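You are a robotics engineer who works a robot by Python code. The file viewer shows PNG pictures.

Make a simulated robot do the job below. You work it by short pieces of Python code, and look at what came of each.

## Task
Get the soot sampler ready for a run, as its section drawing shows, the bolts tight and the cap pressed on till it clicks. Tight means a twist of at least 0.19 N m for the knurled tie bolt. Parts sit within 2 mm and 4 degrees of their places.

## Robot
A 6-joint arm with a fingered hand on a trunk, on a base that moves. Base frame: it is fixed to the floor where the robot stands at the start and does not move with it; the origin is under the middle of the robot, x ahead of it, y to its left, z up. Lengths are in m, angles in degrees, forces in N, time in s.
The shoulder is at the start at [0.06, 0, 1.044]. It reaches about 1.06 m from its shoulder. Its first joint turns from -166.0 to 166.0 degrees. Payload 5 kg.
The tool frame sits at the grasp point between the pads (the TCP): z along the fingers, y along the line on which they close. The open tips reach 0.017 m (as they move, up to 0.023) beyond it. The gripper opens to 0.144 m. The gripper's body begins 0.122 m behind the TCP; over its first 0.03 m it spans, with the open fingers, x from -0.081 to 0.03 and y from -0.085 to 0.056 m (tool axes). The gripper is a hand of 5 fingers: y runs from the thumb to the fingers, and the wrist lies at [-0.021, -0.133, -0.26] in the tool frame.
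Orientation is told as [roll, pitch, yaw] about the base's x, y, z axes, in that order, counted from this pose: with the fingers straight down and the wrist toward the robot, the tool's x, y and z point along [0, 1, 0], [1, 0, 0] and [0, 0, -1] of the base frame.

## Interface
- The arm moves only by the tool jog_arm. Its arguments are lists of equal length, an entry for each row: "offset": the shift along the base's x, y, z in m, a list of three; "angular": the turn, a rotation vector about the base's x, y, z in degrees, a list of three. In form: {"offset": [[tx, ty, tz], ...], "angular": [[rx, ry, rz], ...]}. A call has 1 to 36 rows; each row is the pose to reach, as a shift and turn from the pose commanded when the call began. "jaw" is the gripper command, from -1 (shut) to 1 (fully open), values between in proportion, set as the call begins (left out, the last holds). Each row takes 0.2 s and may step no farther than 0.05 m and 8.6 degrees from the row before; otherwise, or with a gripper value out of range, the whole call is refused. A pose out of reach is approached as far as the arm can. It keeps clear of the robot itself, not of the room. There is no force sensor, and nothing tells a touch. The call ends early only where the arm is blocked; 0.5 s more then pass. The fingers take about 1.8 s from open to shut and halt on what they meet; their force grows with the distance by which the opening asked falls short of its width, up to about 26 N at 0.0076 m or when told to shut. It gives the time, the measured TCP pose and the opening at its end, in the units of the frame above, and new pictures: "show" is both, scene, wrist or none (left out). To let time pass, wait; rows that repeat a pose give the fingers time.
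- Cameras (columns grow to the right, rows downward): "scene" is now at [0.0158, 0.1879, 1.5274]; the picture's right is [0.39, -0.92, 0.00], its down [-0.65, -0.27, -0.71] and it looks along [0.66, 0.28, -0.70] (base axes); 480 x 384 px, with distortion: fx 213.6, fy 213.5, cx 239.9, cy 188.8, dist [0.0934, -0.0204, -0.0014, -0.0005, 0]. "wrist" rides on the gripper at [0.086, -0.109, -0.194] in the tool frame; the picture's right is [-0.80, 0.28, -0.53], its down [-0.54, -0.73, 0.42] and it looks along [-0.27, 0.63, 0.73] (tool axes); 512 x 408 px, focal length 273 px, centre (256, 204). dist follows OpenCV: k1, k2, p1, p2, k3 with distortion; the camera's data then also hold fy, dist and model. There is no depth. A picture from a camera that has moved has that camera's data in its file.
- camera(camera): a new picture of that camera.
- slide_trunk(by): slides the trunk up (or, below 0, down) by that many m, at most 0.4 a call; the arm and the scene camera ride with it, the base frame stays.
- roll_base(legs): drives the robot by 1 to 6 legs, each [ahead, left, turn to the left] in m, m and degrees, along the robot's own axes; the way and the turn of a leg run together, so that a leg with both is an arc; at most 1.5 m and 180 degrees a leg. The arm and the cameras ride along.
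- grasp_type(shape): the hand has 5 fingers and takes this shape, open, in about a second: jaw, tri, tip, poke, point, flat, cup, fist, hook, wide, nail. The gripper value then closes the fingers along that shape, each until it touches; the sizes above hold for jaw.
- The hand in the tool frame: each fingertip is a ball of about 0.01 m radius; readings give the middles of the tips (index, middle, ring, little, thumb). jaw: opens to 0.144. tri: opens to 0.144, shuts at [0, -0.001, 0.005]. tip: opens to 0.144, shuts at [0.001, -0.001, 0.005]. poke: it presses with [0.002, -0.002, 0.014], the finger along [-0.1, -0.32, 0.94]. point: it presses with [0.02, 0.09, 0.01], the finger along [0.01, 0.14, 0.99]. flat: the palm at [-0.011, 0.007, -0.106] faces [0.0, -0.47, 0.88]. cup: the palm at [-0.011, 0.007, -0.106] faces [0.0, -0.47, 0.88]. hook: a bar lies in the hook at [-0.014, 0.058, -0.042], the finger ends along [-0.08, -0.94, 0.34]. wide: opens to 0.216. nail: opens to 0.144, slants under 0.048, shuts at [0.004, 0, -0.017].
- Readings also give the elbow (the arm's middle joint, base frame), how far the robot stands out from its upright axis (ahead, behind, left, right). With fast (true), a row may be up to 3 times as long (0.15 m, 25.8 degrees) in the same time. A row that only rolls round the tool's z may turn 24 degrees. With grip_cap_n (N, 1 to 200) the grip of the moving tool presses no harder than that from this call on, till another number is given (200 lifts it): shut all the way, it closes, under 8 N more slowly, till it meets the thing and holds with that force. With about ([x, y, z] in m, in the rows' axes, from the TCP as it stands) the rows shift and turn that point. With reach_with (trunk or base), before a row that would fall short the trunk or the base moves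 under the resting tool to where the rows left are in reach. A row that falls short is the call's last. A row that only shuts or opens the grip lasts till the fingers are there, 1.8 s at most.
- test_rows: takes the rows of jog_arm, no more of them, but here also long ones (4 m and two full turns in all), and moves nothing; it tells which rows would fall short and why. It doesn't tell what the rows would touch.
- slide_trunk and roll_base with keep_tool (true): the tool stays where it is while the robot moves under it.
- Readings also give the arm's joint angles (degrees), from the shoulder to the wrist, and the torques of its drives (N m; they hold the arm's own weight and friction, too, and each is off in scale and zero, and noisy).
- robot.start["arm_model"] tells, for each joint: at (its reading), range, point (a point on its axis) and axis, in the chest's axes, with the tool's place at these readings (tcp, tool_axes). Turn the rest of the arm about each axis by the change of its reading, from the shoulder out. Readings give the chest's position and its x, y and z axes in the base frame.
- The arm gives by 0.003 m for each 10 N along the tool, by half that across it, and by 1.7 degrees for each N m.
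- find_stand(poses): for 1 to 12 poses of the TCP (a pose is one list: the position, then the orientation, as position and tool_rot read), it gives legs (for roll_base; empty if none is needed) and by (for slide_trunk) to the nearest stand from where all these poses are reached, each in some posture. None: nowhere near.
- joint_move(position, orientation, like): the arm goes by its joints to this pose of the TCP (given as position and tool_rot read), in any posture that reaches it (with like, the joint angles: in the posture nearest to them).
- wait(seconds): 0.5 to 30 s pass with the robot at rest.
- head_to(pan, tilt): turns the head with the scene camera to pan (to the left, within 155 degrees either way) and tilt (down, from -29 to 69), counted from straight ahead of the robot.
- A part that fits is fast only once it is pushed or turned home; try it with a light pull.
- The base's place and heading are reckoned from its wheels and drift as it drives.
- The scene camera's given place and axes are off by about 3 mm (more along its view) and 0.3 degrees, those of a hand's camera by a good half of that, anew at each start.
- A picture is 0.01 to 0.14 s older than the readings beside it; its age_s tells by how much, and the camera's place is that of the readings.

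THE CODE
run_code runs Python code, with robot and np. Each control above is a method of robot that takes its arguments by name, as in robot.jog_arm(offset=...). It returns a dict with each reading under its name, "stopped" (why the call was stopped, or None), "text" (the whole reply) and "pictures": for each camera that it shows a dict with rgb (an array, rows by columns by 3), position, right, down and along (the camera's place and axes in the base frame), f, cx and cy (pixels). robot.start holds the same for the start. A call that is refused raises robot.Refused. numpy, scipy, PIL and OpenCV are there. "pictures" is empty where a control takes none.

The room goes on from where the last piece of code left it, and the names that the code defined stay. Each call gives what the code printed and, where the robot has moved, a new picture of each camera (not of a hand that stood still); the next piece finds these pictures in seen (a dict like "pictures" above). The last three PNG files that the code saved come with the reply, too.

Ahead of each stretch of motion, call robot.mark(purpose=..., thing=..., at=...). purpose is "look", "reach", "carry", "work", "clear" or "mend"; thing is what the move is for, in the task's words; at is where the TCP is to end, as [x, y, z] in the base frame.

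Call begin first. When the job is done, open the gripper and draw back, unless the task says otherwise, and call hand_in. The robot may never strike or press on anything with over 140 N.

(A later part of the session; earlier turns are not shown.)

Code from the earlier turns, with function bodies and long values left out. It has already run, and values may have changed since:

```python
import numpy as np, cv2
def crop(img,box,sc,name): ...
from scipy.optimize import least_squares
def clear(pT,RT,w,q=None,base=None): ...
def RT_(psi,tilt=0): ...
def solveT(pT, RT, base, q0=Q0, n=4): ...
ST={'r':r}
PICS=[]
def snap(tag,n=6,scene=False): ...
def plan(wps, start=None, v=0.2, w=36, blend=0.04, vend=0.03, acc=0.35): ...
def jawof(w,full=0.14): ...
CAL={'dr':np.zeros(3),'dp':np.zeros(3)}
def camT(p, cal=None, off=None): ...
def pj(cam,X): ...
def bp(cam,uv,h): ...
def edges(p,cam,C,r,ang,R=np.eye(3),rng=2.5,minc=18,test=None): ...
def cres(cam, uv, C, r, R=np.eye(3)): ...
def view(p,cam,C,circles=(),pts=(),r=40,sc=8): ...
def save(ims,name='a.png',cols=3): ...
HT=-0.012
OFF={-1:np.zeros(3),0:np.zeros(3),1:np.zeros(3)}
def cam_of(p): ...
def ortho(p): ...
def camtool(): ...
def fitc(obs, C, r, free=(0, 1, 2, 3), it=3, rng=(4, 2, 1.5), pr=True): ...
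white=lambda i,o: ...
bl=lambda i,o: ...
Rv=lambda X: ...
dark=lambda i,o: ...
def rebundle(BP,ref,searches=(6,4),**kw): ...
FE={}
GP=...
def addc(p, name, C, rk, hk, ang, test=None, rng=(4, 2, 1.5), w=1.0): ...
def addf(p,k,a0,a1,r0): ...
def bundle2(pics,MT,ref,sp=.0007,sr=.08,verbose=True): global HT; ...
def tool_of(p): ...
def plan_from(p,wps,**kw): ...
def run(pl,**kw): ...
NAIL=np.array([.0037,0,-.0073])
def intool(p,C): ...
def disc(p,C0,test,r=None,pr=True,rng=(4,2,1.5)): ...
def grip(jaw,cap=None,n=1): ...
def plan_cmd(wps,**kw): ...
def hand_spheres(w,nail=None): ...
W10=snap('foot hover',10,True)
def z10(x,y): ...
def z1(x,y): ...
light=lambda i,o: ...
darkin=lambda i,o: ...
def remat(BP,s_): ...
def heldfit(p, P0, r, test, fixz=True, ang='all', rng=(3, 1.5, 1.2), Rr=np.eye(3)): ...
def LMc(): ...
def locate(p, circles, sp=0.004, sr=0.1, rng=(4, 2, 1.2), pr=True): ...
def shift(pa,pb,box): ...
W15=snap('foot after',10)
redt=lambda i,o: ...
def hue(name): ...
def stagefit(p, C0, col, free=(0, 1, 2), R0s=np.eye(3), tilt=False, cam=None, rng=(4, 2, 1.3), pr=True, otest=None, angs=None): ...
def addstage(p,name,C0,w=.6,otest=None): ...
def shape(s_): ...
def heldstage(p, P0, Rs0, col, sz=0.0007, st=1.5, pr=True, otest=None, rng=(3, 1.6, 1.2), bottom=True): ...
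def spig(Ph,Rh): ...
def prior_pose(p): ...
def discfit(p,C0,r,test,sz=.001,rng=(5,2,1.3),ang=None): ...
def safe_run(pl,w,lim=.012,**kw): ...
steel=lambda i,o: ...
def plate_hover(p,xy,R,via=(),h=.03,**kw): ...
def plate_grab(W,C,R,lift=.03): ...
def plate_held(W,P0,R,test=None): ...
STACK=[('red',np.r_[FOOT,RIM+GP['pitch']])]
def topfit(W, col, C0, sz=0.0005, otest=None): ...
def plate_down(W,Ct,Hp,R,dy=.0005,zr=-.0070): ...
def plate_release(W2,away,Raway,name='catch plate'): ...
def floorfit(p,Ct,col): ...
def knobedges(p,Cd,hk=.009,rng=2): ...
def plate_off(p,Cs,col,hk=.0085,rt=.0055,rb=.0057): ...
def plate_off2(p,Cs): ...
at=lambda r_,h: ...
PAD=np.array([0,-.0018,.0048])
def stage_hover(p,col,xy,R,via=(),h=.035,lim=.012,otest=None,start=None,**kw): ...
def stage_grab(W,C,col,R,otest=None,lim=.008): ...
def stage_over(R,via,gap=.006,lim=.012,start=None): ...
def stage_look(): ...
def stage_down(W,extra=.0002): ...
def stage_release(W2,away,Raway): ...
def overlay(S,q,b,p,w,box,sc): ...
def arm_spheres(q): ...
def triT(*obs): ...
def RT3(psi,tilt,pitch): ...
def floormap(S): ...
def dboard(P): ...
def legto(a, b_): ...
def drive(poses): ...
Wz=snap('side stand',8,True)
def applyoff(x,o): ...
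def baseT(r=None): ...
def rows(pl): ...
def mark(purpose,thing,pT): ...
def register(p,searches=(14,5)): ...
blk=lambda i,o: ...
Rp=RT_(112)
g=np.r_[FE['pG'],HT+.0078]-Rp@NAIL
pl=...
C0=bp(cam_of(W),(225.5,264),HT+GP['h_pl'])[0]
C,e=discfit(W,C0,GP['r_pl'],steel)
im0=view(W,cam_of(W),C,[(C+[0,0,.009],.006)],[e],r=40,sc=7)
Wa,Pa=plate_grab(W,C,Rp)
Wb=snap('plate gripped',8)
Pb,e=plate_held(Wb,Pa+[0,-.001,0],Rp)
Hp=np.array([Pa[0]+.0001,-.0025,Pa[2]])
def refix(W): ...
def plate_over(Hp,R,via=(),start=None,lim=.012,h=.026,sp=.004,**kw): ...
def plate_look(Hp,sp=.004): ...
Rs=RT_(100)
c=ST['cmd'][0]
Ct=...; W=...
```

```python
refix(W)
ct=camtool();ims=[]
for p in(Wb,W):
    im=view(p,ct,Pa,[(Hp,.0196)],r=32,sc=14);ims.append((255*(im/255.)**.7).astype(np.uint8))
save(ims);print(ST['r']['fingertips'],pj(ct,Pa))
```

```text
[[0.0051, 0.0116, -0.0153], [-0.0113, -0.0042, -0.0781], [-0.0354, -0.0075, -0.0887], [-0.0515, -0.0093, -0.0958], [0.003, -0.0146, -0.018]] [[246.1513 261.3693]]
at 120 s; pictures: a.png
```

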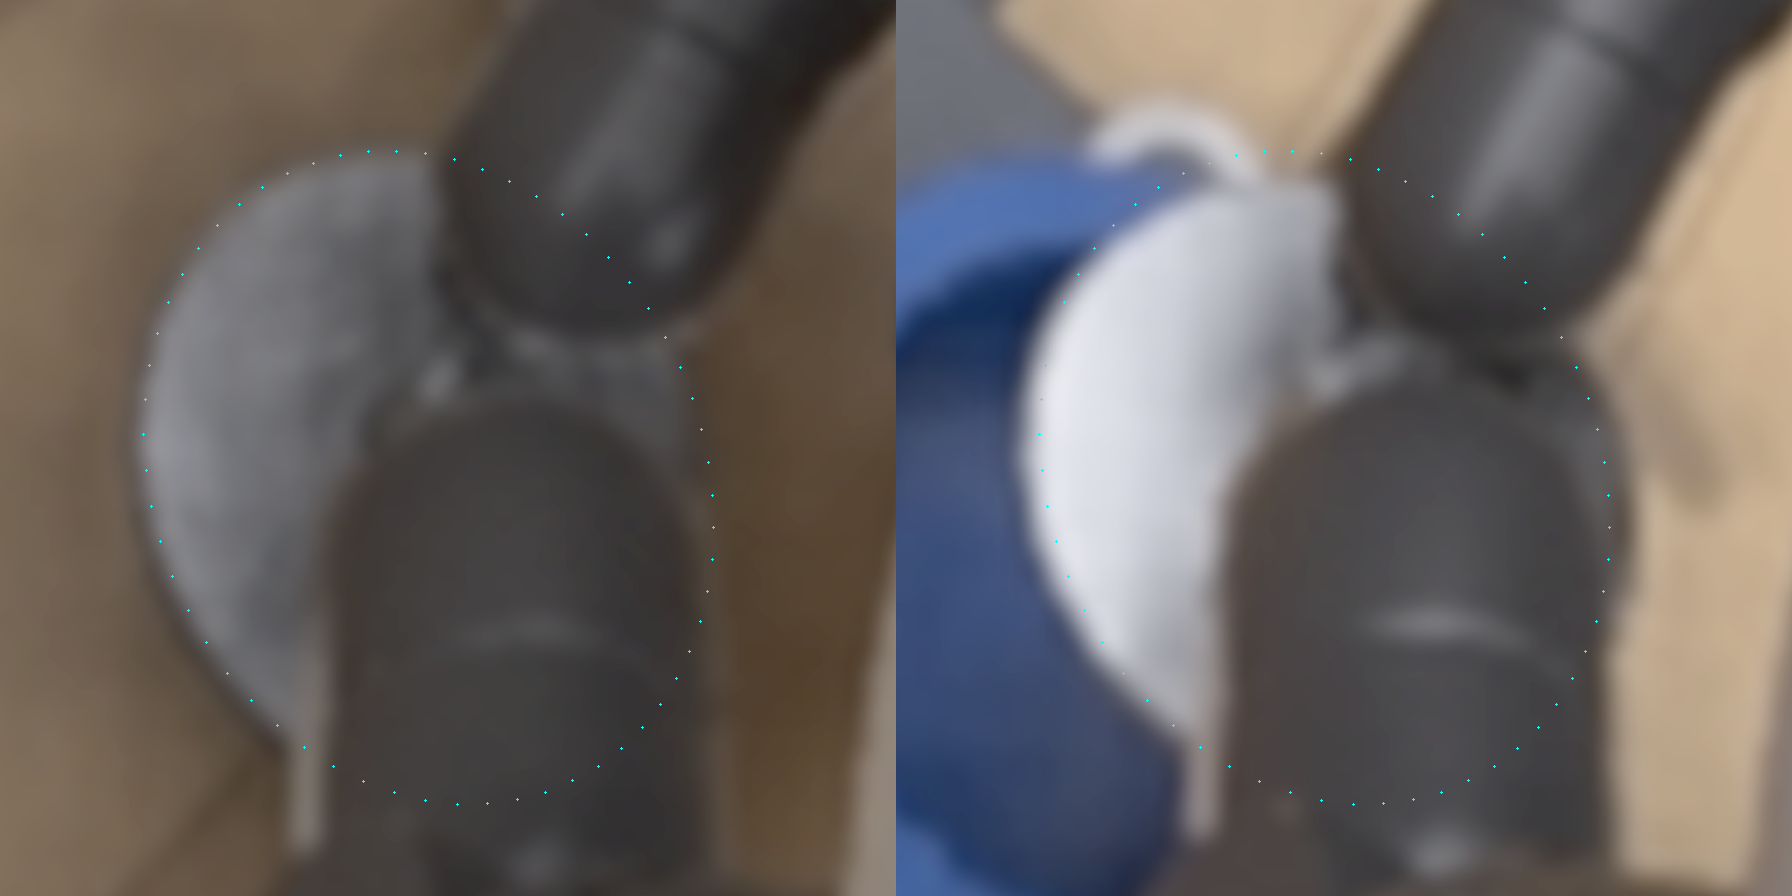

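```python
def plate_pose(p,H0,pr=True,x0=None,rp=.0196):
    # silhouette fit of the held plate; pivot = nail contact 5.3 mm over the plate's top
    ct=camtool();x=np.zeros(5) if x0 is None else x0.copy();F=np.diag([1.,-1,-1])
    def pose(x):
        Rr=cv2.Rodrigues(np.radians([x[3],x[4],0]))[0]@F;piv=H0+[0,0,-.0053]+x[:3]*1e-3;return piv-Rr[:,2]*.0053,Rr
    for k in range(4):
        C,Rr=pose(x);d=Rr.T@(ct[0]-C);a0=np.arctan2(d[1],d[0]);rg=(4,2.5,1.5,1.3)[k]
        en=edges(p,ct,C-Rr[:,2]*.0016,rp,a0+np.radians(np.arange(-88,89,3.)),Rr,rng=rg,minc=14,test=lambda i,o:abs(i[0]-i[2])<22)
        ef=edges(p,ct,C,rp,a0+np.radians(np.arange(90,271,3.)),Rr,rng=rg,minc=14,test=lambda i,o:abs(i[0]-i[2])<22)
        ok=lambda e:e[((e[:,0]<244)&(e[:,1]<279)&~((e[:,0]>237)&(e[:,1]>262)))|((e[:,0]>262.5)&(e[:,1]>256)&(e[:,1]<269))]
        en,ef=ok(en),ok(ef)
        def f(x,raw=False):
            C,Rr=pose(x);L=[cres(ct,en,C-Rr[:,2]*.0016,rp,Rr),cres(ct,ef,C,rp,Rr) if len(ef) else np.zeros(0)];sg=(1,.5,.3,.3)[k]
            if raw: return L
            e=np.concatenate(L)/sg;return np.r_[np.sign(e)*np.sqrt(2*np.log1p(e*e/2))*.5,x[:3]/[.6,.8,.5],x[3:]/12]
        x=least_squares(f,x).x
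    C,Rr=pose(x)
    if pr: print(p['tag'],'centre',(C*1e3).round(2),'d',x.round(1),[(len(l),round(float(np.abs(l).mean()),2)) for l in f(x,True) if len(l)])
    return C,Rr,[en,ef],x
ims=[]
Pl=[p for p in PICS if p['tag'] in('filter gripped','filter lifted','foot hover','plate gripped','plate lifted','plate over')]
for p in Pl:
    C_,Rr,E,x_=plate_pose(p,Hp);im=view(p,ct,Pa,[(C_,.0196,Rr)],E,r=30,sc=7);ims.append((255*(im/255.)**.7).astype(np.uint8))
save(ims,cols=4)
```

```text
filter gripped centre [ 3.55 -1.85 -2.34] d [ 0.1  0.6 -0.1 -0.1  1.2] [(37, 0.26), (21, 0.19)]
filter lifted centre [ 3.4  -2.36 -2.23] d [ 0.   0.1 -0.  -0.8  0.2] [(36, 0.22), (18, 0.26)]
foot hover centre [ 3.62 -2.36 -2.2 ] d [ 0.5  0.4  0.   2.7 -2.8] [(34, 0.31), (22, 0.42)]
plate gripped centre [ 3.78 -2.53 -2.09] d [ 0.6  0.   0.1  0.4 -2. ] [(35, 0.14), (20, 0.16)]
plate lifted centre [ 3.43 -2.34 -2.23] d [ 0.3  0.4 -0.   3.1 -2.3] [(34, 0.49), (24, 0.2)]
plate over centre [ 3.57 -2.75 -2.12] d [ 0.5 -0.1  0.1  2.2 -2.8] [(34, 0.2), (23, 0.3)]
plate gripped centre [ 3.31 -2.83 -2.28] d [-0.5 -0.1 -0.   3.   5.1] [(37, 0.12), (18, 0.35)]
plate over centre [ 2.5  -2.73 -2.35] d [-0.   0.3 -0.   5.9 -9.4] [(30, 0.1), (27, 0.2)]
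at 120 s; pictures: a.png
```

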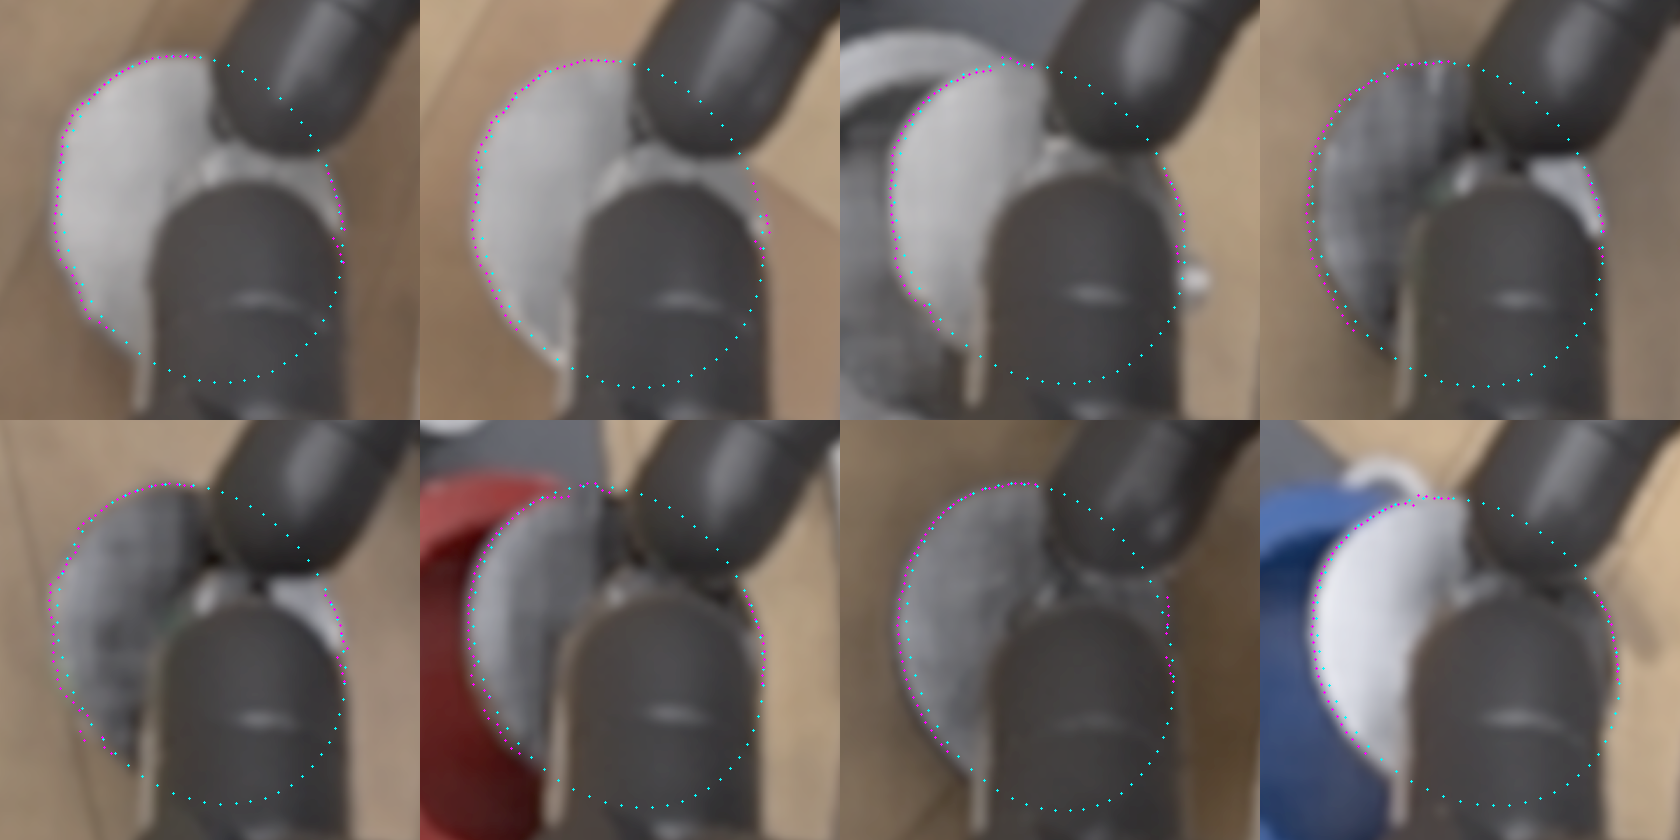

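```python
def plate_down(W,Ct,R,dx=.0007,dy=.0003,zr=-.0070,cap=2):
    C_,Rr,E,x_=plate_pose(W,Hp)
    Rn=R@cv2.Rodrigues(np.radians([np.clip(x_[3],-1,3.5),x_[4],0]))[0].T
    piv=C_+Rr[:,2]*.0053;up=Rn.T@[0,0,1.]
    aimp=C_+up*(.0053+(-zr-.0073))            # this point goes to the rim's centre
    tg=Ct+R@[dx,dy,0]-Rn@aimp
    pl=plan_from(W,[(tg+[0,0,.013],Rn),(tg,Rn)],v=.04,w=20,blend=.005);safe_run(pl,.012,grip_cap_n=cap)
    W2=snap('plate down',10);locate(W2,LMc());x,Rt=tool_of(W2);err=x+Rt@aimp-Ct;print('plate rel bore (tool axes) mm',(R.T@err*1e3).round(2),ST['r']['grip_width'])
    return W2,R.T@err-[dx,dy,0],view(W2,cam_of(W2),Ct,[(x+Rt@C_,.0196,Rt@Rr),(Ct,.0221)],r=40,sc=8)
def plate_release(W2,away,Raway,R,name='catch plate'):
    x,_=tool_of(W2);mark('clear',name,x+away)
    grip(jawof(.012));Wr=snap('plate released',6)
    pl=plan_from(W2,[(x+[0,0,.03],None),(x+away,Raway)],v=.12);safe_run(pl,.014)
    W3_=snap('plate after',10);locate(W3_,LMc());col,Ct=STACK[-1];Cs,E=topfit(W3_,col,Ct,sz=.0001,otest=blk if col=='black' else None)
    o,ef=plate_off2(W3_,Cs);c=cam_of(W3_);a=(Cs-c[0])[:2];a/=np.linalg.norm(a);o2=o-a*.00035;print('corrected',(o2*1e3).round(2),'|%.2f|'%(np.hypot(*o2)*1e3),'tool axes',(R.T@np.r_[o2,0]*1e3).round(2))
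    Cd=Cs+[0,0,-GP['depth']+.0024];ST['poff']=o2
    return W3_,view(W3_,c,Cs,[(Cd,.0196),(Cd+[0,0,.009],.006)],[ef] if len(ef) else [],r=40,sc=8)
W2,err,im=plate_down(W,Ct,Rs);save([im])
```

```text
plate over centre [ 2.5  -2.73 -2.35] d [-0.   0.3 -0.   5.9 -9.4] [(30, 0.1), (27, 0.2)]
rows 5 ikerr 0.00 maxdq 8 q_end [ -9.  50.   0.  65.  11.  29. -19.] elbow max 65 q6 min 29 q7 -19..-9 {}
stopped None t 121.6 at [0.1811 0.5302 0.062 ] err mm [ 0.4 -1.1 -0.2] deg [ 0.04  0.43 -0.66] w 0.0033 q [-9.2, 50.0, 0.0, 65.7, 11.4, 28.2, -18.1]
fix [-0.31  1.72 -0.23 -1.21  0.05  2.53] [(72, 0.05), (72, 0.17), (55, 0.26), (60, 0.14), (72, 0.25)]
plate rel bore (tool axes) mm [0.79 0.84 0.57] 0.0033
at 122 s; pictures: scene, wrist, a.png
```

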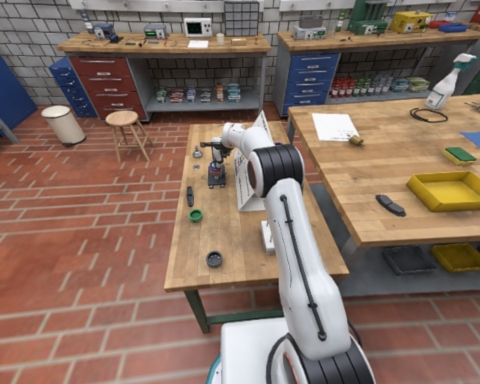

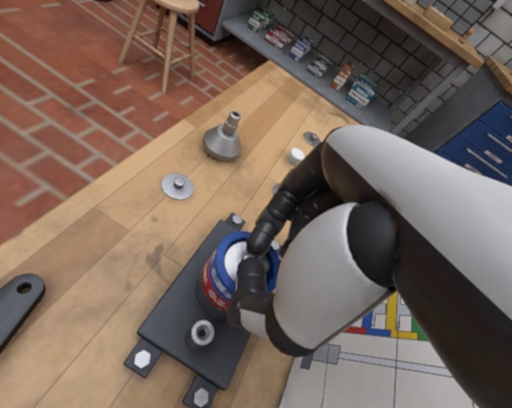

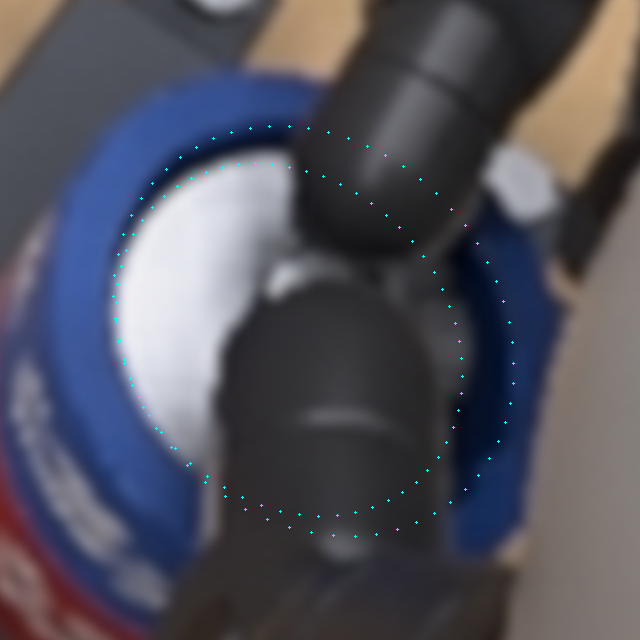

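```python
def plate_inbore(p,Ct,x0):
    ct=camtool();x=x0.copy();F=np.diag([1.,-1,-1]);X,Rt=tool_of(p);cam=cam_of(p)
    def pose(x):
        Rr=cv2.Rodrigues(np.radians([x[3],x[4],0]))[0]@F;piv=Hp+[0,0,-.0053]+x[:3]*1e-3;return piv-Rr[:,2]*.0053,Rr
    for k in range(4):
        C,Rr=pose(x);e=edges(p,ct,C,.0196,np.radians(np.arange(0,360,3.)),Rr,rng=(3.5,2.5,1.5,1.3)[k],minc=12,test=lambda i,o:abs(i[0]-i[2])<22 and i.sum()>o.sum()+25)
        e=e[((e[:,0]<243)&(e[:,1]<262))|((e[:,0]>261.5)&(e[:,1]>255)&(e[:,1]<270))]
        e=e[np.linalg.norm(bp(cam,e,Ct[2])[:,:2]-Ct[:2],axis=1)<.0207]
        def f(x): C,Rr=pose(x);r_=cres(ct,e,C,.0196,Rr)/(1,.5,.3,.3)[k];return np.r_[np.sign(r_)*np.sqrt(2*np.log1p(r_*r_/2))*.5,(x[:3]-x0[:3])/[.7,1.2,.4],(x[3:]-x0[3:])/3]
        x=least_squares(f,x).x
    C,Rr=pose(x);Cw=X+Rt@C;print('d',x.round(1),len(e),'centre rel bore (level tool axes) mm',(Rs.T@(Cw-Ct)*1e3).round(2),'normal',(Rs.T@Rt@Rr[:,2]).round(3))
    return Cw,view(p,cam,Ct,[(Cw,.0196,Rt@Rr),(Ct,.0221)],[e] if len(e) else [],r=40,sc=8)
x0=plate_pose(W,Hp,pr=False)[3];Cw,im=plate_inbore(W2,Ct,x0);print(ST['r']['fingertips'],shift(W,W2,(254,222,272,246)),shift(W,W2,(242,266,262,290)))
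save([im])
```

```text
d [ -0.3   1.3  -0.1   3.6 -10.8] 29 centre rel bore (level tool axes) mm [0.4  2.03 5.46] normal [ 0.018  0.001 -1.   ]
[[0.0047, 0.0089, -0.0156], [-0.0113, -0.0052, -0.0747], [-0.0365, -0.0091, -0.0845], [-0.0522, -0.0104, -0.0931], [0.0025, -0.0158, -0.0169]] (array([ 0.82, -0.49]), 0.941) (array([-0.98, -0.15]), 0.967)
at 122 s; pictures: a.png
```

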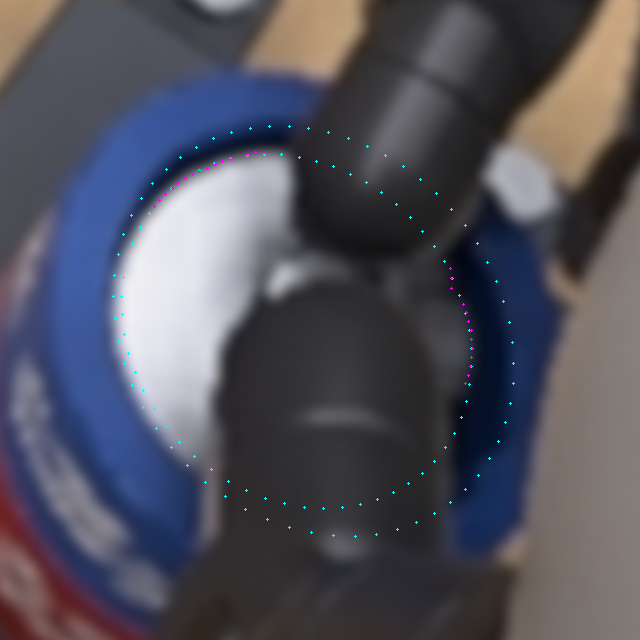

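```python
x,Rt=tool_of(W2);pl=plan_from(W2,[(x+Rs@[.0003,-.0017,-.0003],None)],v=.02);run(pl)
W2b=snap('plate down',10);locate(W2b,LMc());Cw,im=plate_inbore(W2b,Ct,x0+[-.3,1,0,-2,-1.4])
W3_,im2=plate_release(W2b,[.0,-.04,.085],RT_(100),Rs);save([im,im2])
```

```text
stopped None t 123.0 at [0.1813 0.5286 0.0635] err mm [ 0.8 -1.4  1.6] deg [ 0.04 -0.13  0.02] w 0.0033 q [-9.1, 49.7, 0.0, 66.2, 11.6, 28.1, -18.4]
fix [ 0.53  2.06 -0.91 -0.77  0.55  0.78] [(72, 0.06), (63, 0.22), (72, 0.29), (62, 0.12), (72, 0.28)]
d [ -0.    1.2   0.    2.5 -12.3] 36 centre rel bore (level tool axes) mm [-0.38  0.64  4.71] normal [ 0.045 -0.017 -0.999]
grip None 124.3 0.0119 [0.0043, 0.0171, -0.0155] [-0.0113, -0.0057, -0.0687] [0.0032, -0.0176, -0.0174]
rows 6 ikerr 0.00 maxdq 8 q_end [-13.  40.   0.  68. -14.  41.  -5.] elbow max 68 q6 min 30 q7 -18..-5 {}
stopped None t 126.0 at [0.1823 0.4892 0.1478] err mm [ 0.7 -1.4  0.3] deg [ 0.21 -0.22  0.  ] w 0.0122 q [-13.3, 39.8, 0.0, 68.3, -14.5, 40.2, -4.4]
fix [ 0.46  1.57  0.23 -0.09  0.97  1.57] [(25, 0.1), (72, 0.06), (72, 0.12), (72, 0.14), (72, 0.09), (72, 0.15)]
top blue rel mm [ 0.26  0.17 -0.01] [(38, -0.11, 0.21), (44, 0.04, 0.25), (65, -0.49, 0.29)]
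plate off mm [0.1  0.11] |0.15| 55 mad 0.08
corrected [-0.03 -0.21] |0.22| tool axes [ 0.07 -0.21  0.  ]
at 126 s; pictures: scene, wrist, a.png
```

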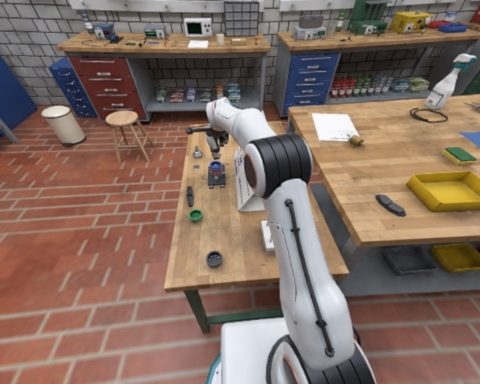

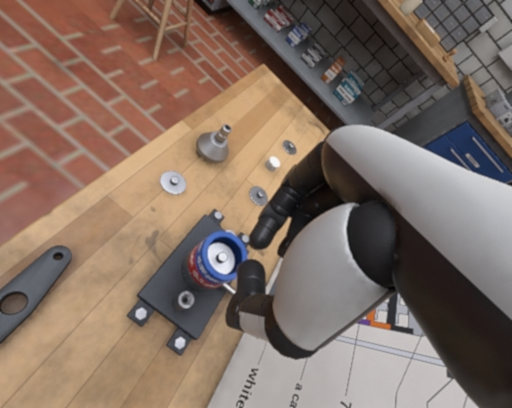

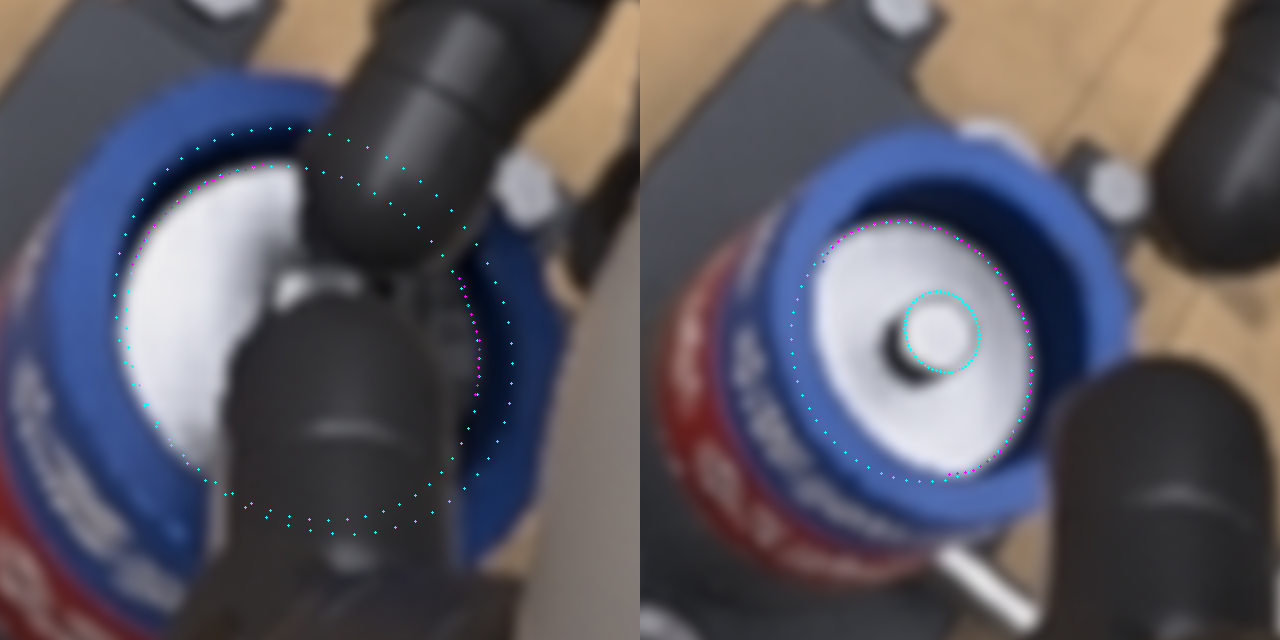

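```python
refix(W3_);shape('tip');Rk=RT_(100)
def stage_hover(p,col,xy,R,via=(),h=.035,lim=.012,otest=None,start=None,top=.03,**kw):
    g=np.r_[xy,HT+.017]-R@PAD;mark('reach',col+' jet stage',g)
    pl=plan(list(via)+[(g+[0,0,h+top],R),(g+[0,0,h],R)],start=start or tool_of(p),v=.22,blend=.05);safe_run(pl,.076,lim,jaw=jawof(.073),**kw)
    W=snap(col+' hover',8);prior_pose(W);return W
def stage_find(W,col,xy,otest=None):
    C0=np.r_[xy,HT+GP['h_stage']]
    C,_,E=stagefit(W,C0,col,(0,1),rng=(7,2.5,1.3),otest=otest,pr=False);C,_,E=stagefit(W,C,col,(0,1),otest=otest);C3,_,E=stagefit(W,C,col,otest=otest);C=C*.75+C3*.25
    save([view(W,cam_of(W),C,[],E,r=55,sc=6)]);return C
W=stage_hover(W3_,'yellow',FE['yellow'],Rk,via=[((.20,.44,.24),Rk),((.33,.42,.315),Rk),((.50,.42,.315),RT_(104)),((.565,.47,.21),RT_(102))],lim=.02)
C=stage_find(W,'yellow',FE['yellow'])
```

```text
shape tip None 126.9 [[-0.0003, 0.0784, 0.0042], [-0.0125, -0.0054, -0.0672], [-0.0368, -0.0097, -0.079], [-0.0524, -0.0123, -0.0885], [0.0012, -0.0803, 0.0043]]
rows 20 ikerr 0.00 maxdq 7 q_end [ 17.  64.   0.  41.  10.  51. -53.] elbow max 76 q6 min 41 q7 -59..-5 {'board': 0.042}
stopped None t 132.7 at [0.5555 0.5563 0.047 ] err mm [-0.1 -0.5 -0.3] deg [-0.09 -0.11  0.2 ] w 0.0752 q [17.3, 63.5, 0.0, 41.2, 10.0, 51.1, -53.4]
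yellow C [556.42 555.4   16.89] tilt [0. 0.] [(71, -0.06, 0.36), (41, -0.11, 0.31), (120, -0.46, 0.34)]
yellow C [556.98 556.57  14.83] tilt [0. 0.] [(71, 0.15, 0.35), (41, 0.19, 0.33), (120, -0.29, 0.35)]
at 133 s; pictures: scene, wrist, a.png
```

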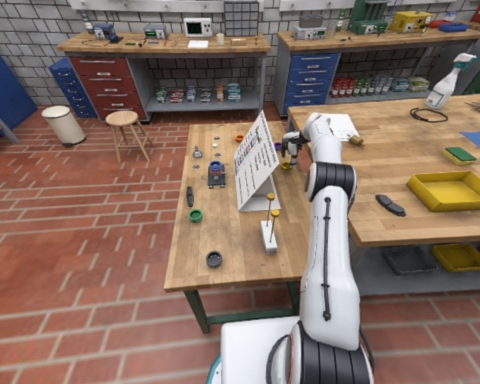

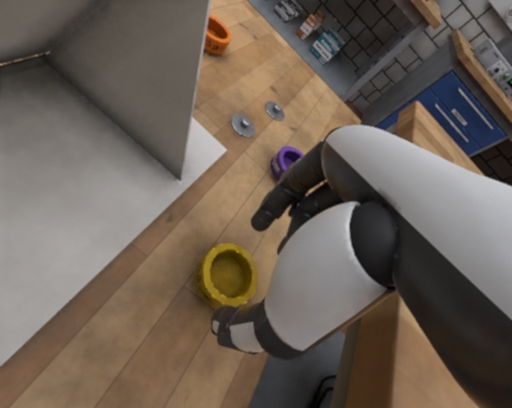

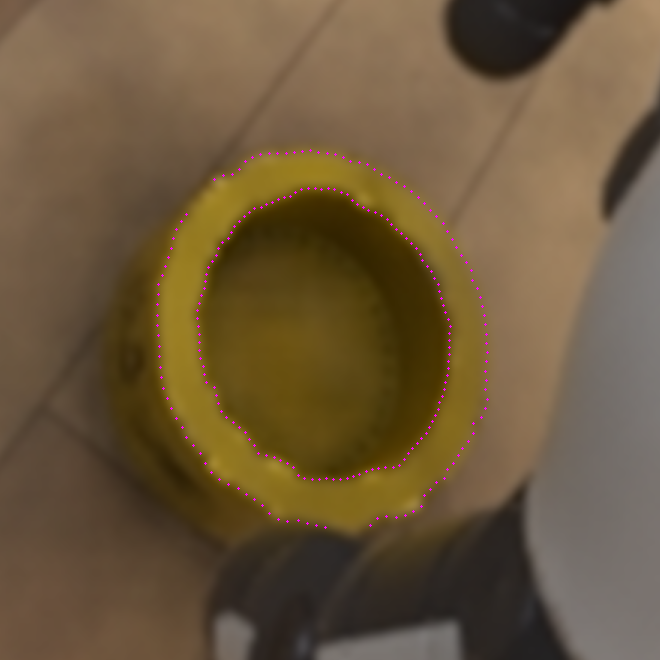

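```python
GP['ri']=.02205;PAD=np.array([0,-.0008,.0048]);C=stage_find(W,'yellow',C[:2])
im=stage_grab(W,C,'yellow',Rk);Rs=RT_(100);c=ST['cmd'][0]
W,im2=stage_over(Rs,[(c+[0,0,.05],Rk),((.565,.47,.22),RT_(102)),((.51,.42,.325),RT_(104)),((.34,.43,.325),Rs),((.20,.50,.24),Rs)],gap=.008,lim=.02)
save([im,im2])
```

```text
yellow C [556.39 555.34  16.89] tilt [0. 0.] [(71, -0.01, 0.35), (41, -0.18, 0.31), (120, -0.18, 0.34)]
yellow C [556.71 555.97  15.8 ] tilt [0. 0.] [(71, 0.08, 0.35), (41, 0.01, 0.32), (120, -0.09, 0.35)]
rows 4 ikerr 0.00 maxdq 1 q_end [ 17.  66.   0.  42.  12.  48. -54.] elbow max 42 q6 min 48 q7 -54..-53 {'board': 0.046}
stopped None t 133.9 at [0.5558 0.5569 0.0125] err mm [-0.5  0.6  0.4] deg [-0.1  -0.03 -0.32] w 0.0752 q [17.3, 65.4, 0.0, 42.8, 12.2, 47.2, -53.6]
held top [-0.63 -0.04 -4.11] d [ 0.64  0.84 -0.39 -0.08 -0.96] [(32, 0.06, 0.38), (32, -0.01, 0.24), (91, 0.06, 0.48), (32, -0.09, 0.26)]
grip None 135.6 0.0536 [-0.0001, 0.0346, 0.0057] [-0.0125, -0.0065, -0.0763] [-0.0009, -0.0388, 0.004]
held top [-0.91 -0.29 -4.23] d [ 0.92  0.73 -0.08  0.42 -0.73] [(32, 0.09, 0.38), (33, -0.01, 0.36), (89, -0.04, 0.45), (33, -0.1, 0.26)]
rows 23 ikerr 0.00 maxdq 7 q_end [-13.  50.   0.  58. -14.  41.  -5.] elbow max 70 q6 min 41 q7 -58..-5 {'board': 0.044}
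stopped None t 141.2 at [0.1787 0.5267 0.0993] err mm [ 0.4 -1.2 -0.5] deg [ 0.    0.24 -0.11] w 0.0524 q [-12.8, 49.4, 0.0, 59.0, -13.1, 40.2, -5.7]
fix [-0.25  0.5   0.34 -0.94  0.09  2.58] [(72, 0.07), (72, 0.22), (72, 0.12), (72, 0.25)]
held top [-1.71 -0.71 -4.37] d [1.59 0.46 0.07 0.48 0.51] [(32, -0.0, 0.37), (32, 0.1, 0.31), (89, -0.19, 0.45), (33, 0.03, 0.16)]
spigot - bore mm [-0.0135 -0.9453  7.8267] avg [-0.1618 -0.8225  7.7558] axis [ 0.0132 -0.0075  0.9999] shift (array([1.23, 0.31]), 0.98)
at 141 s; pictures: scene, wrist, a.png
```

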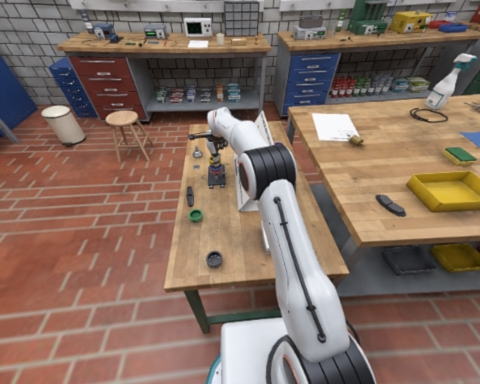

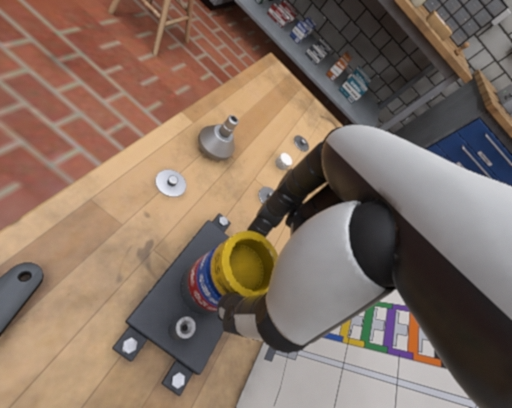

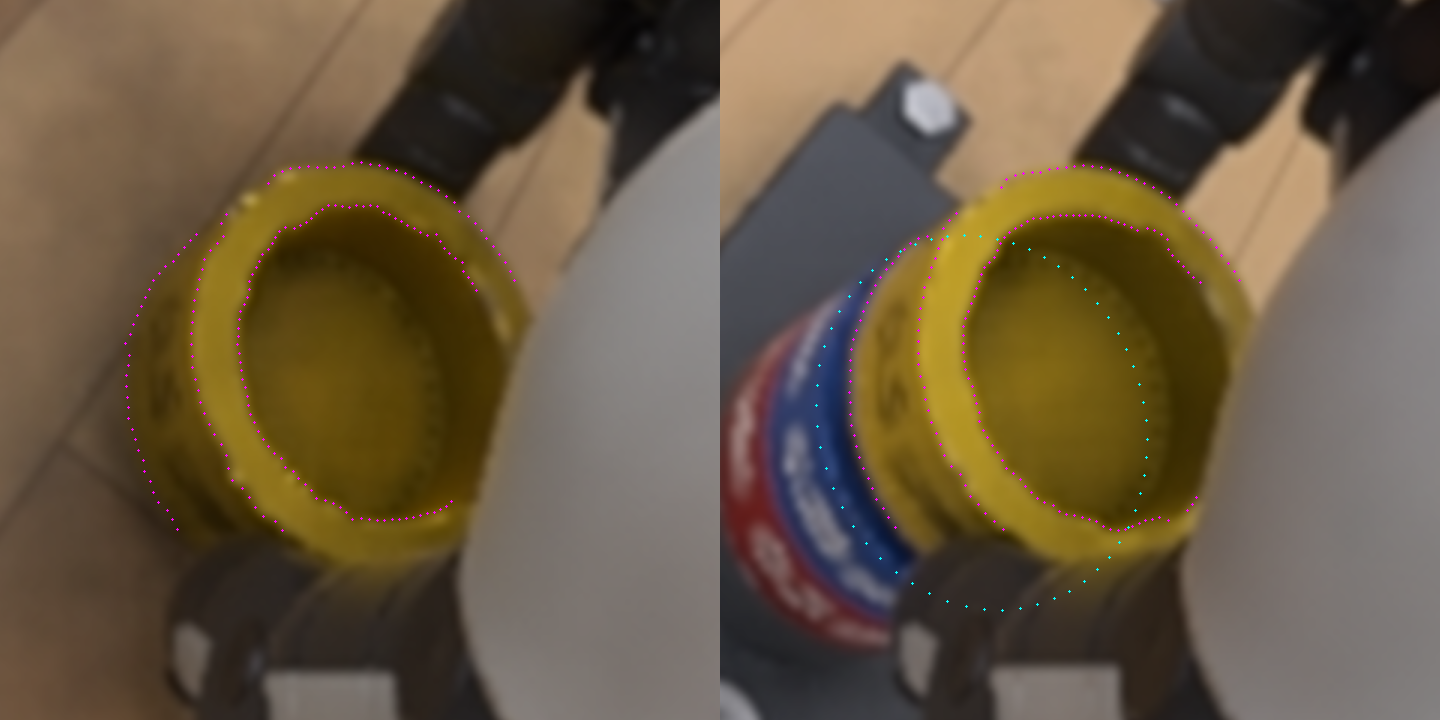

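```python
H=ST['held'];H['SP']=.3*spig(*H['L'][0])+.7*spig(*H['L'][-1])
W2,res,im=stage_down(W,extra=.0003)
if res[2]<-.0036 and np.hypot(*res[:2])<.002:
    Wh,ims=stage_release(W2,[-.01,-.05,.07],RT_(100));save([cv2.resize(i,(600,600)) for i in [im]+ims])
else: save([im])
```

```text
stopped None t 142.4 at [0.1779 0.5294 0.0879] err mm [-0.4  1.3  1.2] deg [ 0.02 -0.   -0.03] w 0.0516 q [-12.8, 50.4, 0.0, 59.0, -12.9, 39.0, -5.2]
fix [-0.02 -0.52 -0.37 -1.3   0.09  1.32] [(72, 0.07), (72, 0.18), (72, 0.11), (72, 0.23)]
held top [-1.42 -0.88 -4.38] d [1.41 0.26 0.08 0.6  0.07] [(30, 0.01, 0.37), (32, 0.05, 0.3), (89, -0.07, 0.45), (33, 0.03, 0.22)]
spigot - bore mm [-0.5121  0.395  -4.3826] avg [-0.5508  0.6307 -4.4354] axis [ 0.0056 -0.0088  0.9999] shift (array([-0.42, -0.05]), 0.986) thumb (array([-0.84, -0.86]), 0.997)
grip None 144.1 0.074 [0.0, 0.0471, 0.0057] [-0.0121, -0.0061, -0.0669] [-0.0005, -0.0488, 0.0053]
rows 6 ikerr 0.00 maxdq 4 q_end [-15.  38.   0.  70. -16.  41.  -3.] elbow max 70 q6 min 41 q7 -7..-3 {}
stopped None t 145.7 at [0.1675 0.4803 0.1573] err mm [-0.2  1.6 -0. ] deg [ 0.3  -0.22 -0.07] w 0.0741 q [-14.8, 37.9, 0.0, 70.0, -16.2, 40.7, -2.0]
fix [ 0.22 -1.71  0.33  0.03  0.19  1.46] [(72, 0.12), (72, 0.1), (72, 0.09), (72, 0.15)]
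yellow C [179.61 528.64  90.75] tilt [ 0.28 -0.78] [(71, 0.04, 0.22), (41, -0.15, 0.29), (120, -0.01, 0.26)]
free fit rel [-0.0497  0.7484 -0.5075]
top yellow rel mm [-0.14  0.37  0.  ] [(39, 0.1, 0.28), (67, -0.02, 0.27), (120, -0.0, 0.26)]
vs foot [-0.2758  0.0453]
at 146 s; pictures: scene, wrist, a.png
```

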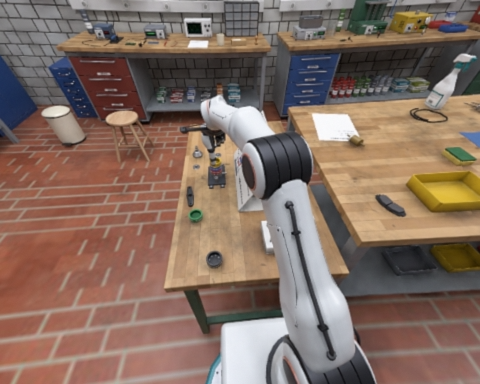

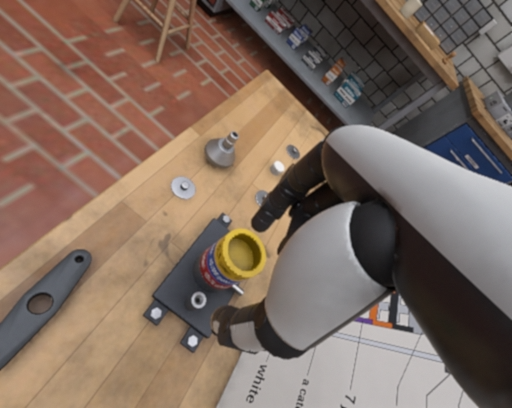

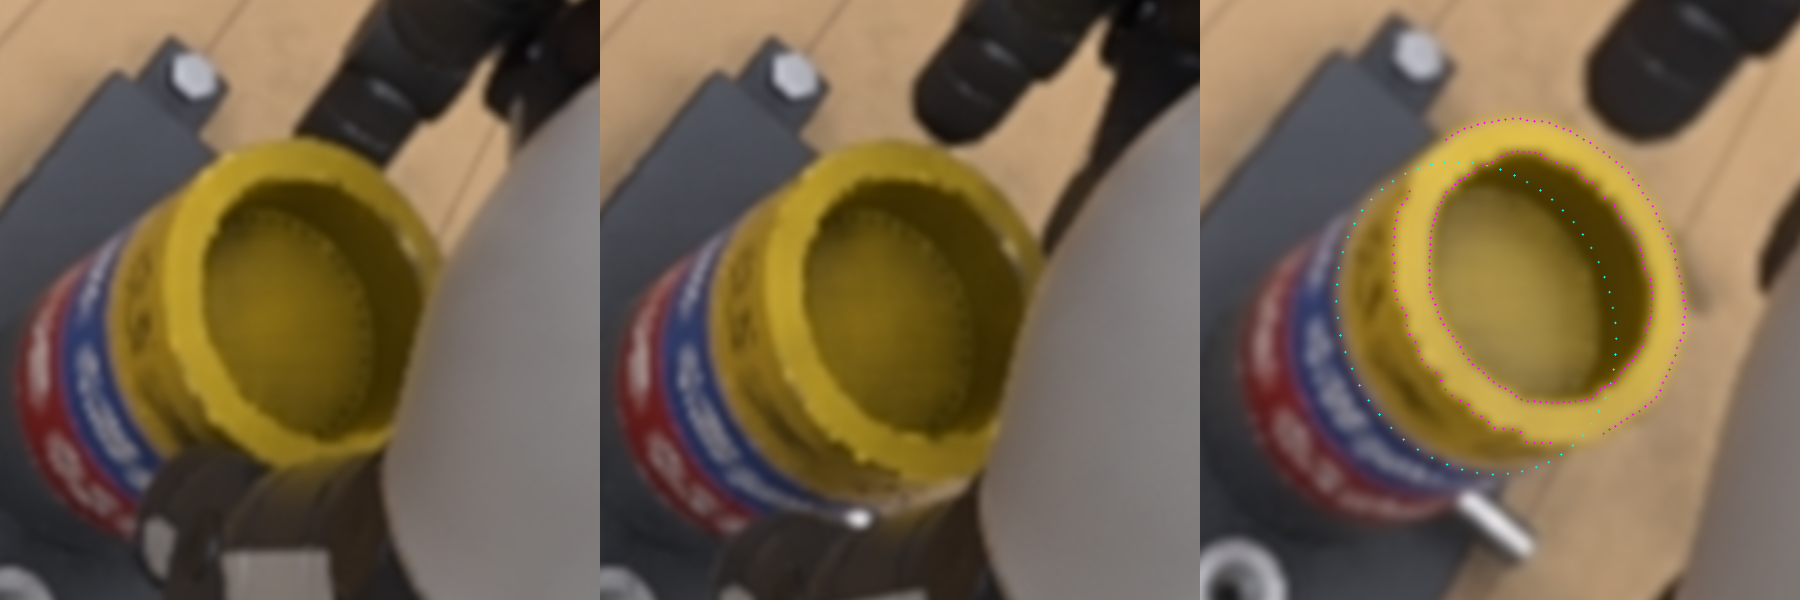

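```python
refix(Wh);Wyel=Wh
Wy=[p for p in PICS if p['tag']=='yellow hover'][0]
for n,uv in[('pF',(243.5,125.5)),('pA',(274.5,111))]:
    C0=bp(cam_of(Wy),uv,HT+.0025)[0];FE[n]=discfit(Wy,C0,GP['r_pl'],steel,sz=.0002,rng=(3,2,1.3))[0][:2]
C,_,E=stagefit(W15,bp(cam_of(W15),(261,92),HT+.0263)[0],'orange',(0,1));FE['orange']=C[:2]
print('cone',triT((W15,108,80),(W10,123,55),(Wyel,235,135)),'cap',triT((W15,183,88),(W10,204,76),(Wyel,278,165)))
ITEMS=[('pD',(*FE['pD'],-.009),.022,'nail'),('green',(*FE['green'],.012),.074,'tip'),('purple',(*FE['purple'],.012),.074,'tip'),('pF',(*FE['pF'],-.009),.022,'nail'),('pA',(*FE['pA'],-.009),.022,'nail'),('black',(.169,.056,.012),.074,'tip'),('cone',(.07,.715,.02),.05,'tip'),('bar',(.055,.39,.005),.05,'tip'),('bolt2',(.377,.09,.255),.04,'tip'),('top',(.18,.528,.2),.05,'tip')]
for base in[(-.30,.60,0,.251),(-.28,.50,0,.251),(-.30,.60,0,.33)]:
  print(base)
  for nm,pt,w,sh in ITEMS:
    ST['shape']=sh;L=[]
    for psi in(-110,-90,-70,-45,-20,20,45,70,90):
        rel=psi-np.degrees(np.arctan2(pt[1]-base[1],pt[0]-base[0]-.06))
        q,e=solveT(np.array(pt),RT_(psi),base,np.array([0,30,0,100,-40,60,90.]) if rel<0 else np.array([0,30,0,100,30,60,-110.]),2)
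        c=clear(np.array(pt),RT_(psi),w,q,base);c=min(v for k,v in c.items() if k!=nm)
        if e<.05 and 25<q[3]<145.5 and q[5]>20 and c>.005: L.append('%d(e%.0f c%.0f)'%(psi,q[3],min(c,.099)*1e3))
    print('  ',nm,' '.join(L))
ST['shape']='tip'
```

```text
disc [464.1  755.22  -6.93] dz 0.01 72 med 0.16 mad 0.24
disc [482.18 840.88  -6.93] dz 0.01 72 med 0.17 mad 0.21
orange C [323.06 838.99  16.85] tilt [0. 0.] [(61, -0.13, 0.46), (20, 0.12, 0.43), (17, 0.2, 0.77)]
cone (array([0.0732, 0.717 , 0.0485]), array([1. , 0.3, 1.2])) cap (array([0.1701, 0.7804, 0.0159]), array([1.3, 1.3, 0.7]))
(-0.3, 0.6, 0, 0.251)
   pD -110(e136 c99) -90(e143 c99) 70(e145 c99) 90(e137 c99)
   green -110(e127 c99) -90(e134 c99) -70(e139 c99) -20(e135 c99) 20(e119 c99) 45(e108 c99) 70(e98 c99)
   purple -45(e53 c57) -20(e67 c9)
   pF -90(e42 c45) -70(e62 c40) -45(e79 c23)
   pA -70(e38 c99) -45(e63 c99) -20(e77 c81)
   black -110(e89 c62) -90(e97 c90) -20(e92 c99) 20(e69 c99) 45(e47 c99)
   cone -110(e126 c99) -90(e133 c99) -70(e140 c99) 90(e141 c99)
   bar -110(e141 c99) 20(e142 c99) 45(e132 c99) 70(e123 c99)
   bolt2 -90(e35 c32) -70(e50 c35) -45(e54 c43) -20(e46 c53)
   top -110(e112 c99) -90(e120 c99) -70(e127 c99) -45(e134 c99) -20(e137 c99) 20(e131 c99) 45(e122 c99) 70(e113 c99) 90(e105 c99)
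(-0.28, 0.5, 0, 0.251)
   pD -110(e130 c99) -90(e136 c99) -70(e143 c99) 90(e144 c99)
   green -110(e138 c99) -90(e145 c99) 20(e136 c99) 45(e126 c99) 70(e117 c99)
   purple -45(e44 c52) -20(e62 c9)
   pF -70(e51 c40) -45(e72 c23)
   pA -45(e49 c99) -20(e68 c81) 20(e77 c28)
   black -110(e107 c62) -90(e114 c90) -20(e113 c99) 20(e95 c99) 45(e81 c99) 70(e67 c99)
   cone -110(e117 c99) -90(e122 c99) -70(e129 c99) -45(e139 c99) 90(e143 c99)
   bar 70(e138 c99) 90(e132 c99)
   bolt2 -110(e47 c34) -90(e64 c32) -70(e73 c35) -45(e77 c43) -20(e74 c53) 20(e50 c51)
   top -110(e111 c99) -90(e118 c99) -70(e126 c99) -45(e134 c99) -20(e139 c99) 20(e138 c99) 45(e131 c99) 70(e122 c99) 90(e114 c99)
(-0.3, 0.6, 0, 0.33)
   pD -110(e134 c99) -90(e141 c99) 70(e143 c99) 90(e136 c99)
   green -110(e127 c99) -90(e134 c99) -70(e138 c99) -20(e134 c99) 20(e119 c99) 45(e108 c99) 70(e98 c99)
   purple -45(e52 c57) -20(e66 c9)
   pF -90(e39 c45) -70(e61 c40) -45(e78 c23)
   pA -70(e35 c99) -45(e62 c99) -20(e76 c81)
   black -110(e89 c62) -90(e97 c90) -20(e92 c99) 20(e68 c99) 45(e46 c99)
   cone -110(e126 c99) -90(e132 c99) -70(e140 c99) 90(e141 c99)
   bar -110(e140 c99) 20(e141 c99) 45(e131 c99) 70(e122 c99)
   bolt2 -90(e49 c32) -70(e60 c35) -45(e64 c43) -20(e57 c53)
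   top -110(e117 c99) -90(e125 c99) -70(e133 c99) -45(e140 c99) 20(e137 c99) 45(e128 c99) 70(e118 c99) 90(e110 c99)
at 146 s; pictures: none, as the robot has not moved
```

```python
g=np.r_[FE['pD'],HT+.0078]-RT_(-100)@NAIL;mark('reach','catch plate',g)
pl=plan_from(Wyel,[((.17,.36,.22),RT_(75)),((.20,.09,.20),RT_(15))],v=.22,blend=.08);safe_run(pl,.075,.03)
prev=OFF[ST['stand']].copy()
r=drive([(.05,-.375,90),(-.365,.04,0),(-.31,.58,0)]);OFF[ST['stand']]=prev
Wz=snap('front stand',8,True);print(baseT(),tool_of(Wz)[0])
```

```text
rows 16 ikerr 0.00 maxdq 12 q_end [-44.   2.   0. 114. -64. 103.  96.] elbow max 114 q6 min 41 q7 2..96 {}
stopped None t 149.9 at [0.2024 0.0895 0.2   ] err mm [ 2.4 -0.5 -0. ] deg [ 0.07  0.25 -0.06] w 0.0741 q [-43.5, 1.6, 0.0, 114.4, -63.5, 102.0, 96.0]
[[ -0.033   0.329  -0.086]
 [  0.      0.652 -90.   ]
 [  0.055   0.54    0.   ]]
rolled None 158.5 [-0.3169  0.5849  0.9326  0.2524]
(np.float64(-0.33181210677565715), np.float64(0.5921172173572585), np.float64(1.2818029272748923), np.float64(0.25240000000000007)) [0.0963 0.7778 0.1984]
at 158 s; pictures: scene, wrist
```

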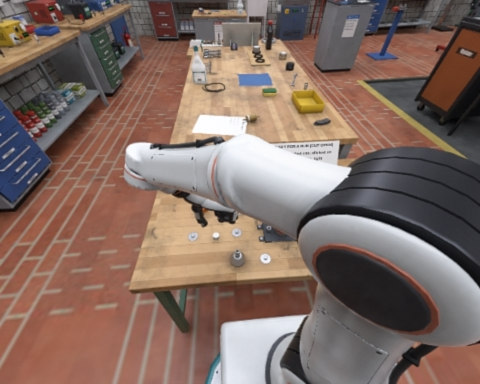

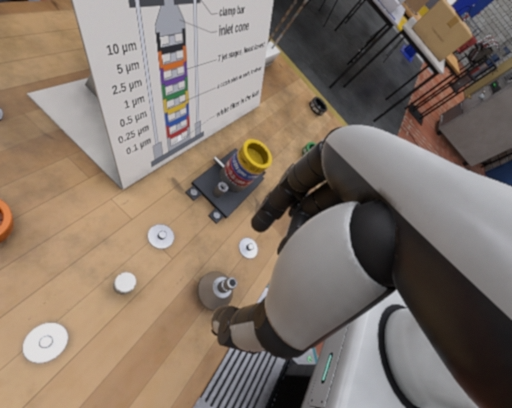

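```python
def reg_points(p,L):
    st=p['stand'];p.pop('fix',None)
    R_=least_squares(lambda x:np.concatenate([(bp(camT(p,CAL,x*1e-3),uv,X[2])[0]-X)[:2]*1e3*w for uv,X,w in L]),OFF[st]*1e3);OFF[st]=R_.x*1e-3;print(R_.x.round(1),R_.fun.round(1))
hp=HT+.0025
reg_points(Wz,[((160.5,236.5),np.r_[FE['pC'],hp],1),((248,248),np.r_[FE['pD'],hp],1),((45.5,342.5),np.r_[FE['pB'],hp],.5),((256,154),STACK[-1][1],1),((123,189),np.array([.275,.704,HT+.003]),.3)])
register(Wz,(6,4));print(baseT())
for n,uv in[('pB',(45.5,342.5)),('pC',(160.5,236.5)),('pD',(248,248))]: print(n,FE[n]);discfit(Wz,np.r_[FE[n],hp],GP['r_pl'],steel,sz=.0002)
print('cone',triT((W15,108,80),(W10,123,55),(Wz,231,284)),'cap',triT((W15,183,88),(W10,204,76),(Wz,125,282)))
crop(Wz['rgb'],(100,120,330,330),5,'a.png')
```

```text
[-3.4 -4.8 -1.1] [-0.3 -0.8 -0.5 -0.7  0.2 -0.1  0.3  2.4  1.1 -2.6]
offset mm,mrad,dz [-3.34 -3.77 -0.46 -0.71] n 31 mad 0.66 sd [0.3 0.2 0.7 0.2]
(np.float64(-0.3201079072124276), np.float64(0.5812878768317392), np.float64(0.906475366821125), np.float64(0.25240000000000007))
pB [0.184  0.8829]
disc [184.66 883.06  -6.95] dz -0.00 72 med -0.01 mad 0.09
pC [0.1885 0.7081]
disc [188.72 707.35  -6.96] dz -0.01 72 med -0.15 mad 0.16
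pD [0.0704 0.609 ]
disc [ 70.06 608.1   -6.96] dz -0.01 72 med -0.09 mad 0.11
cone (array([0.0724, 0.7129, 0.0515]), array([0.5, 0.4, 0.8])) cap (array([0.1739, 0.791 , 0.0074]), array([0.9, 0.7, 0.3]))
at 158 s; pictures: a.png
```

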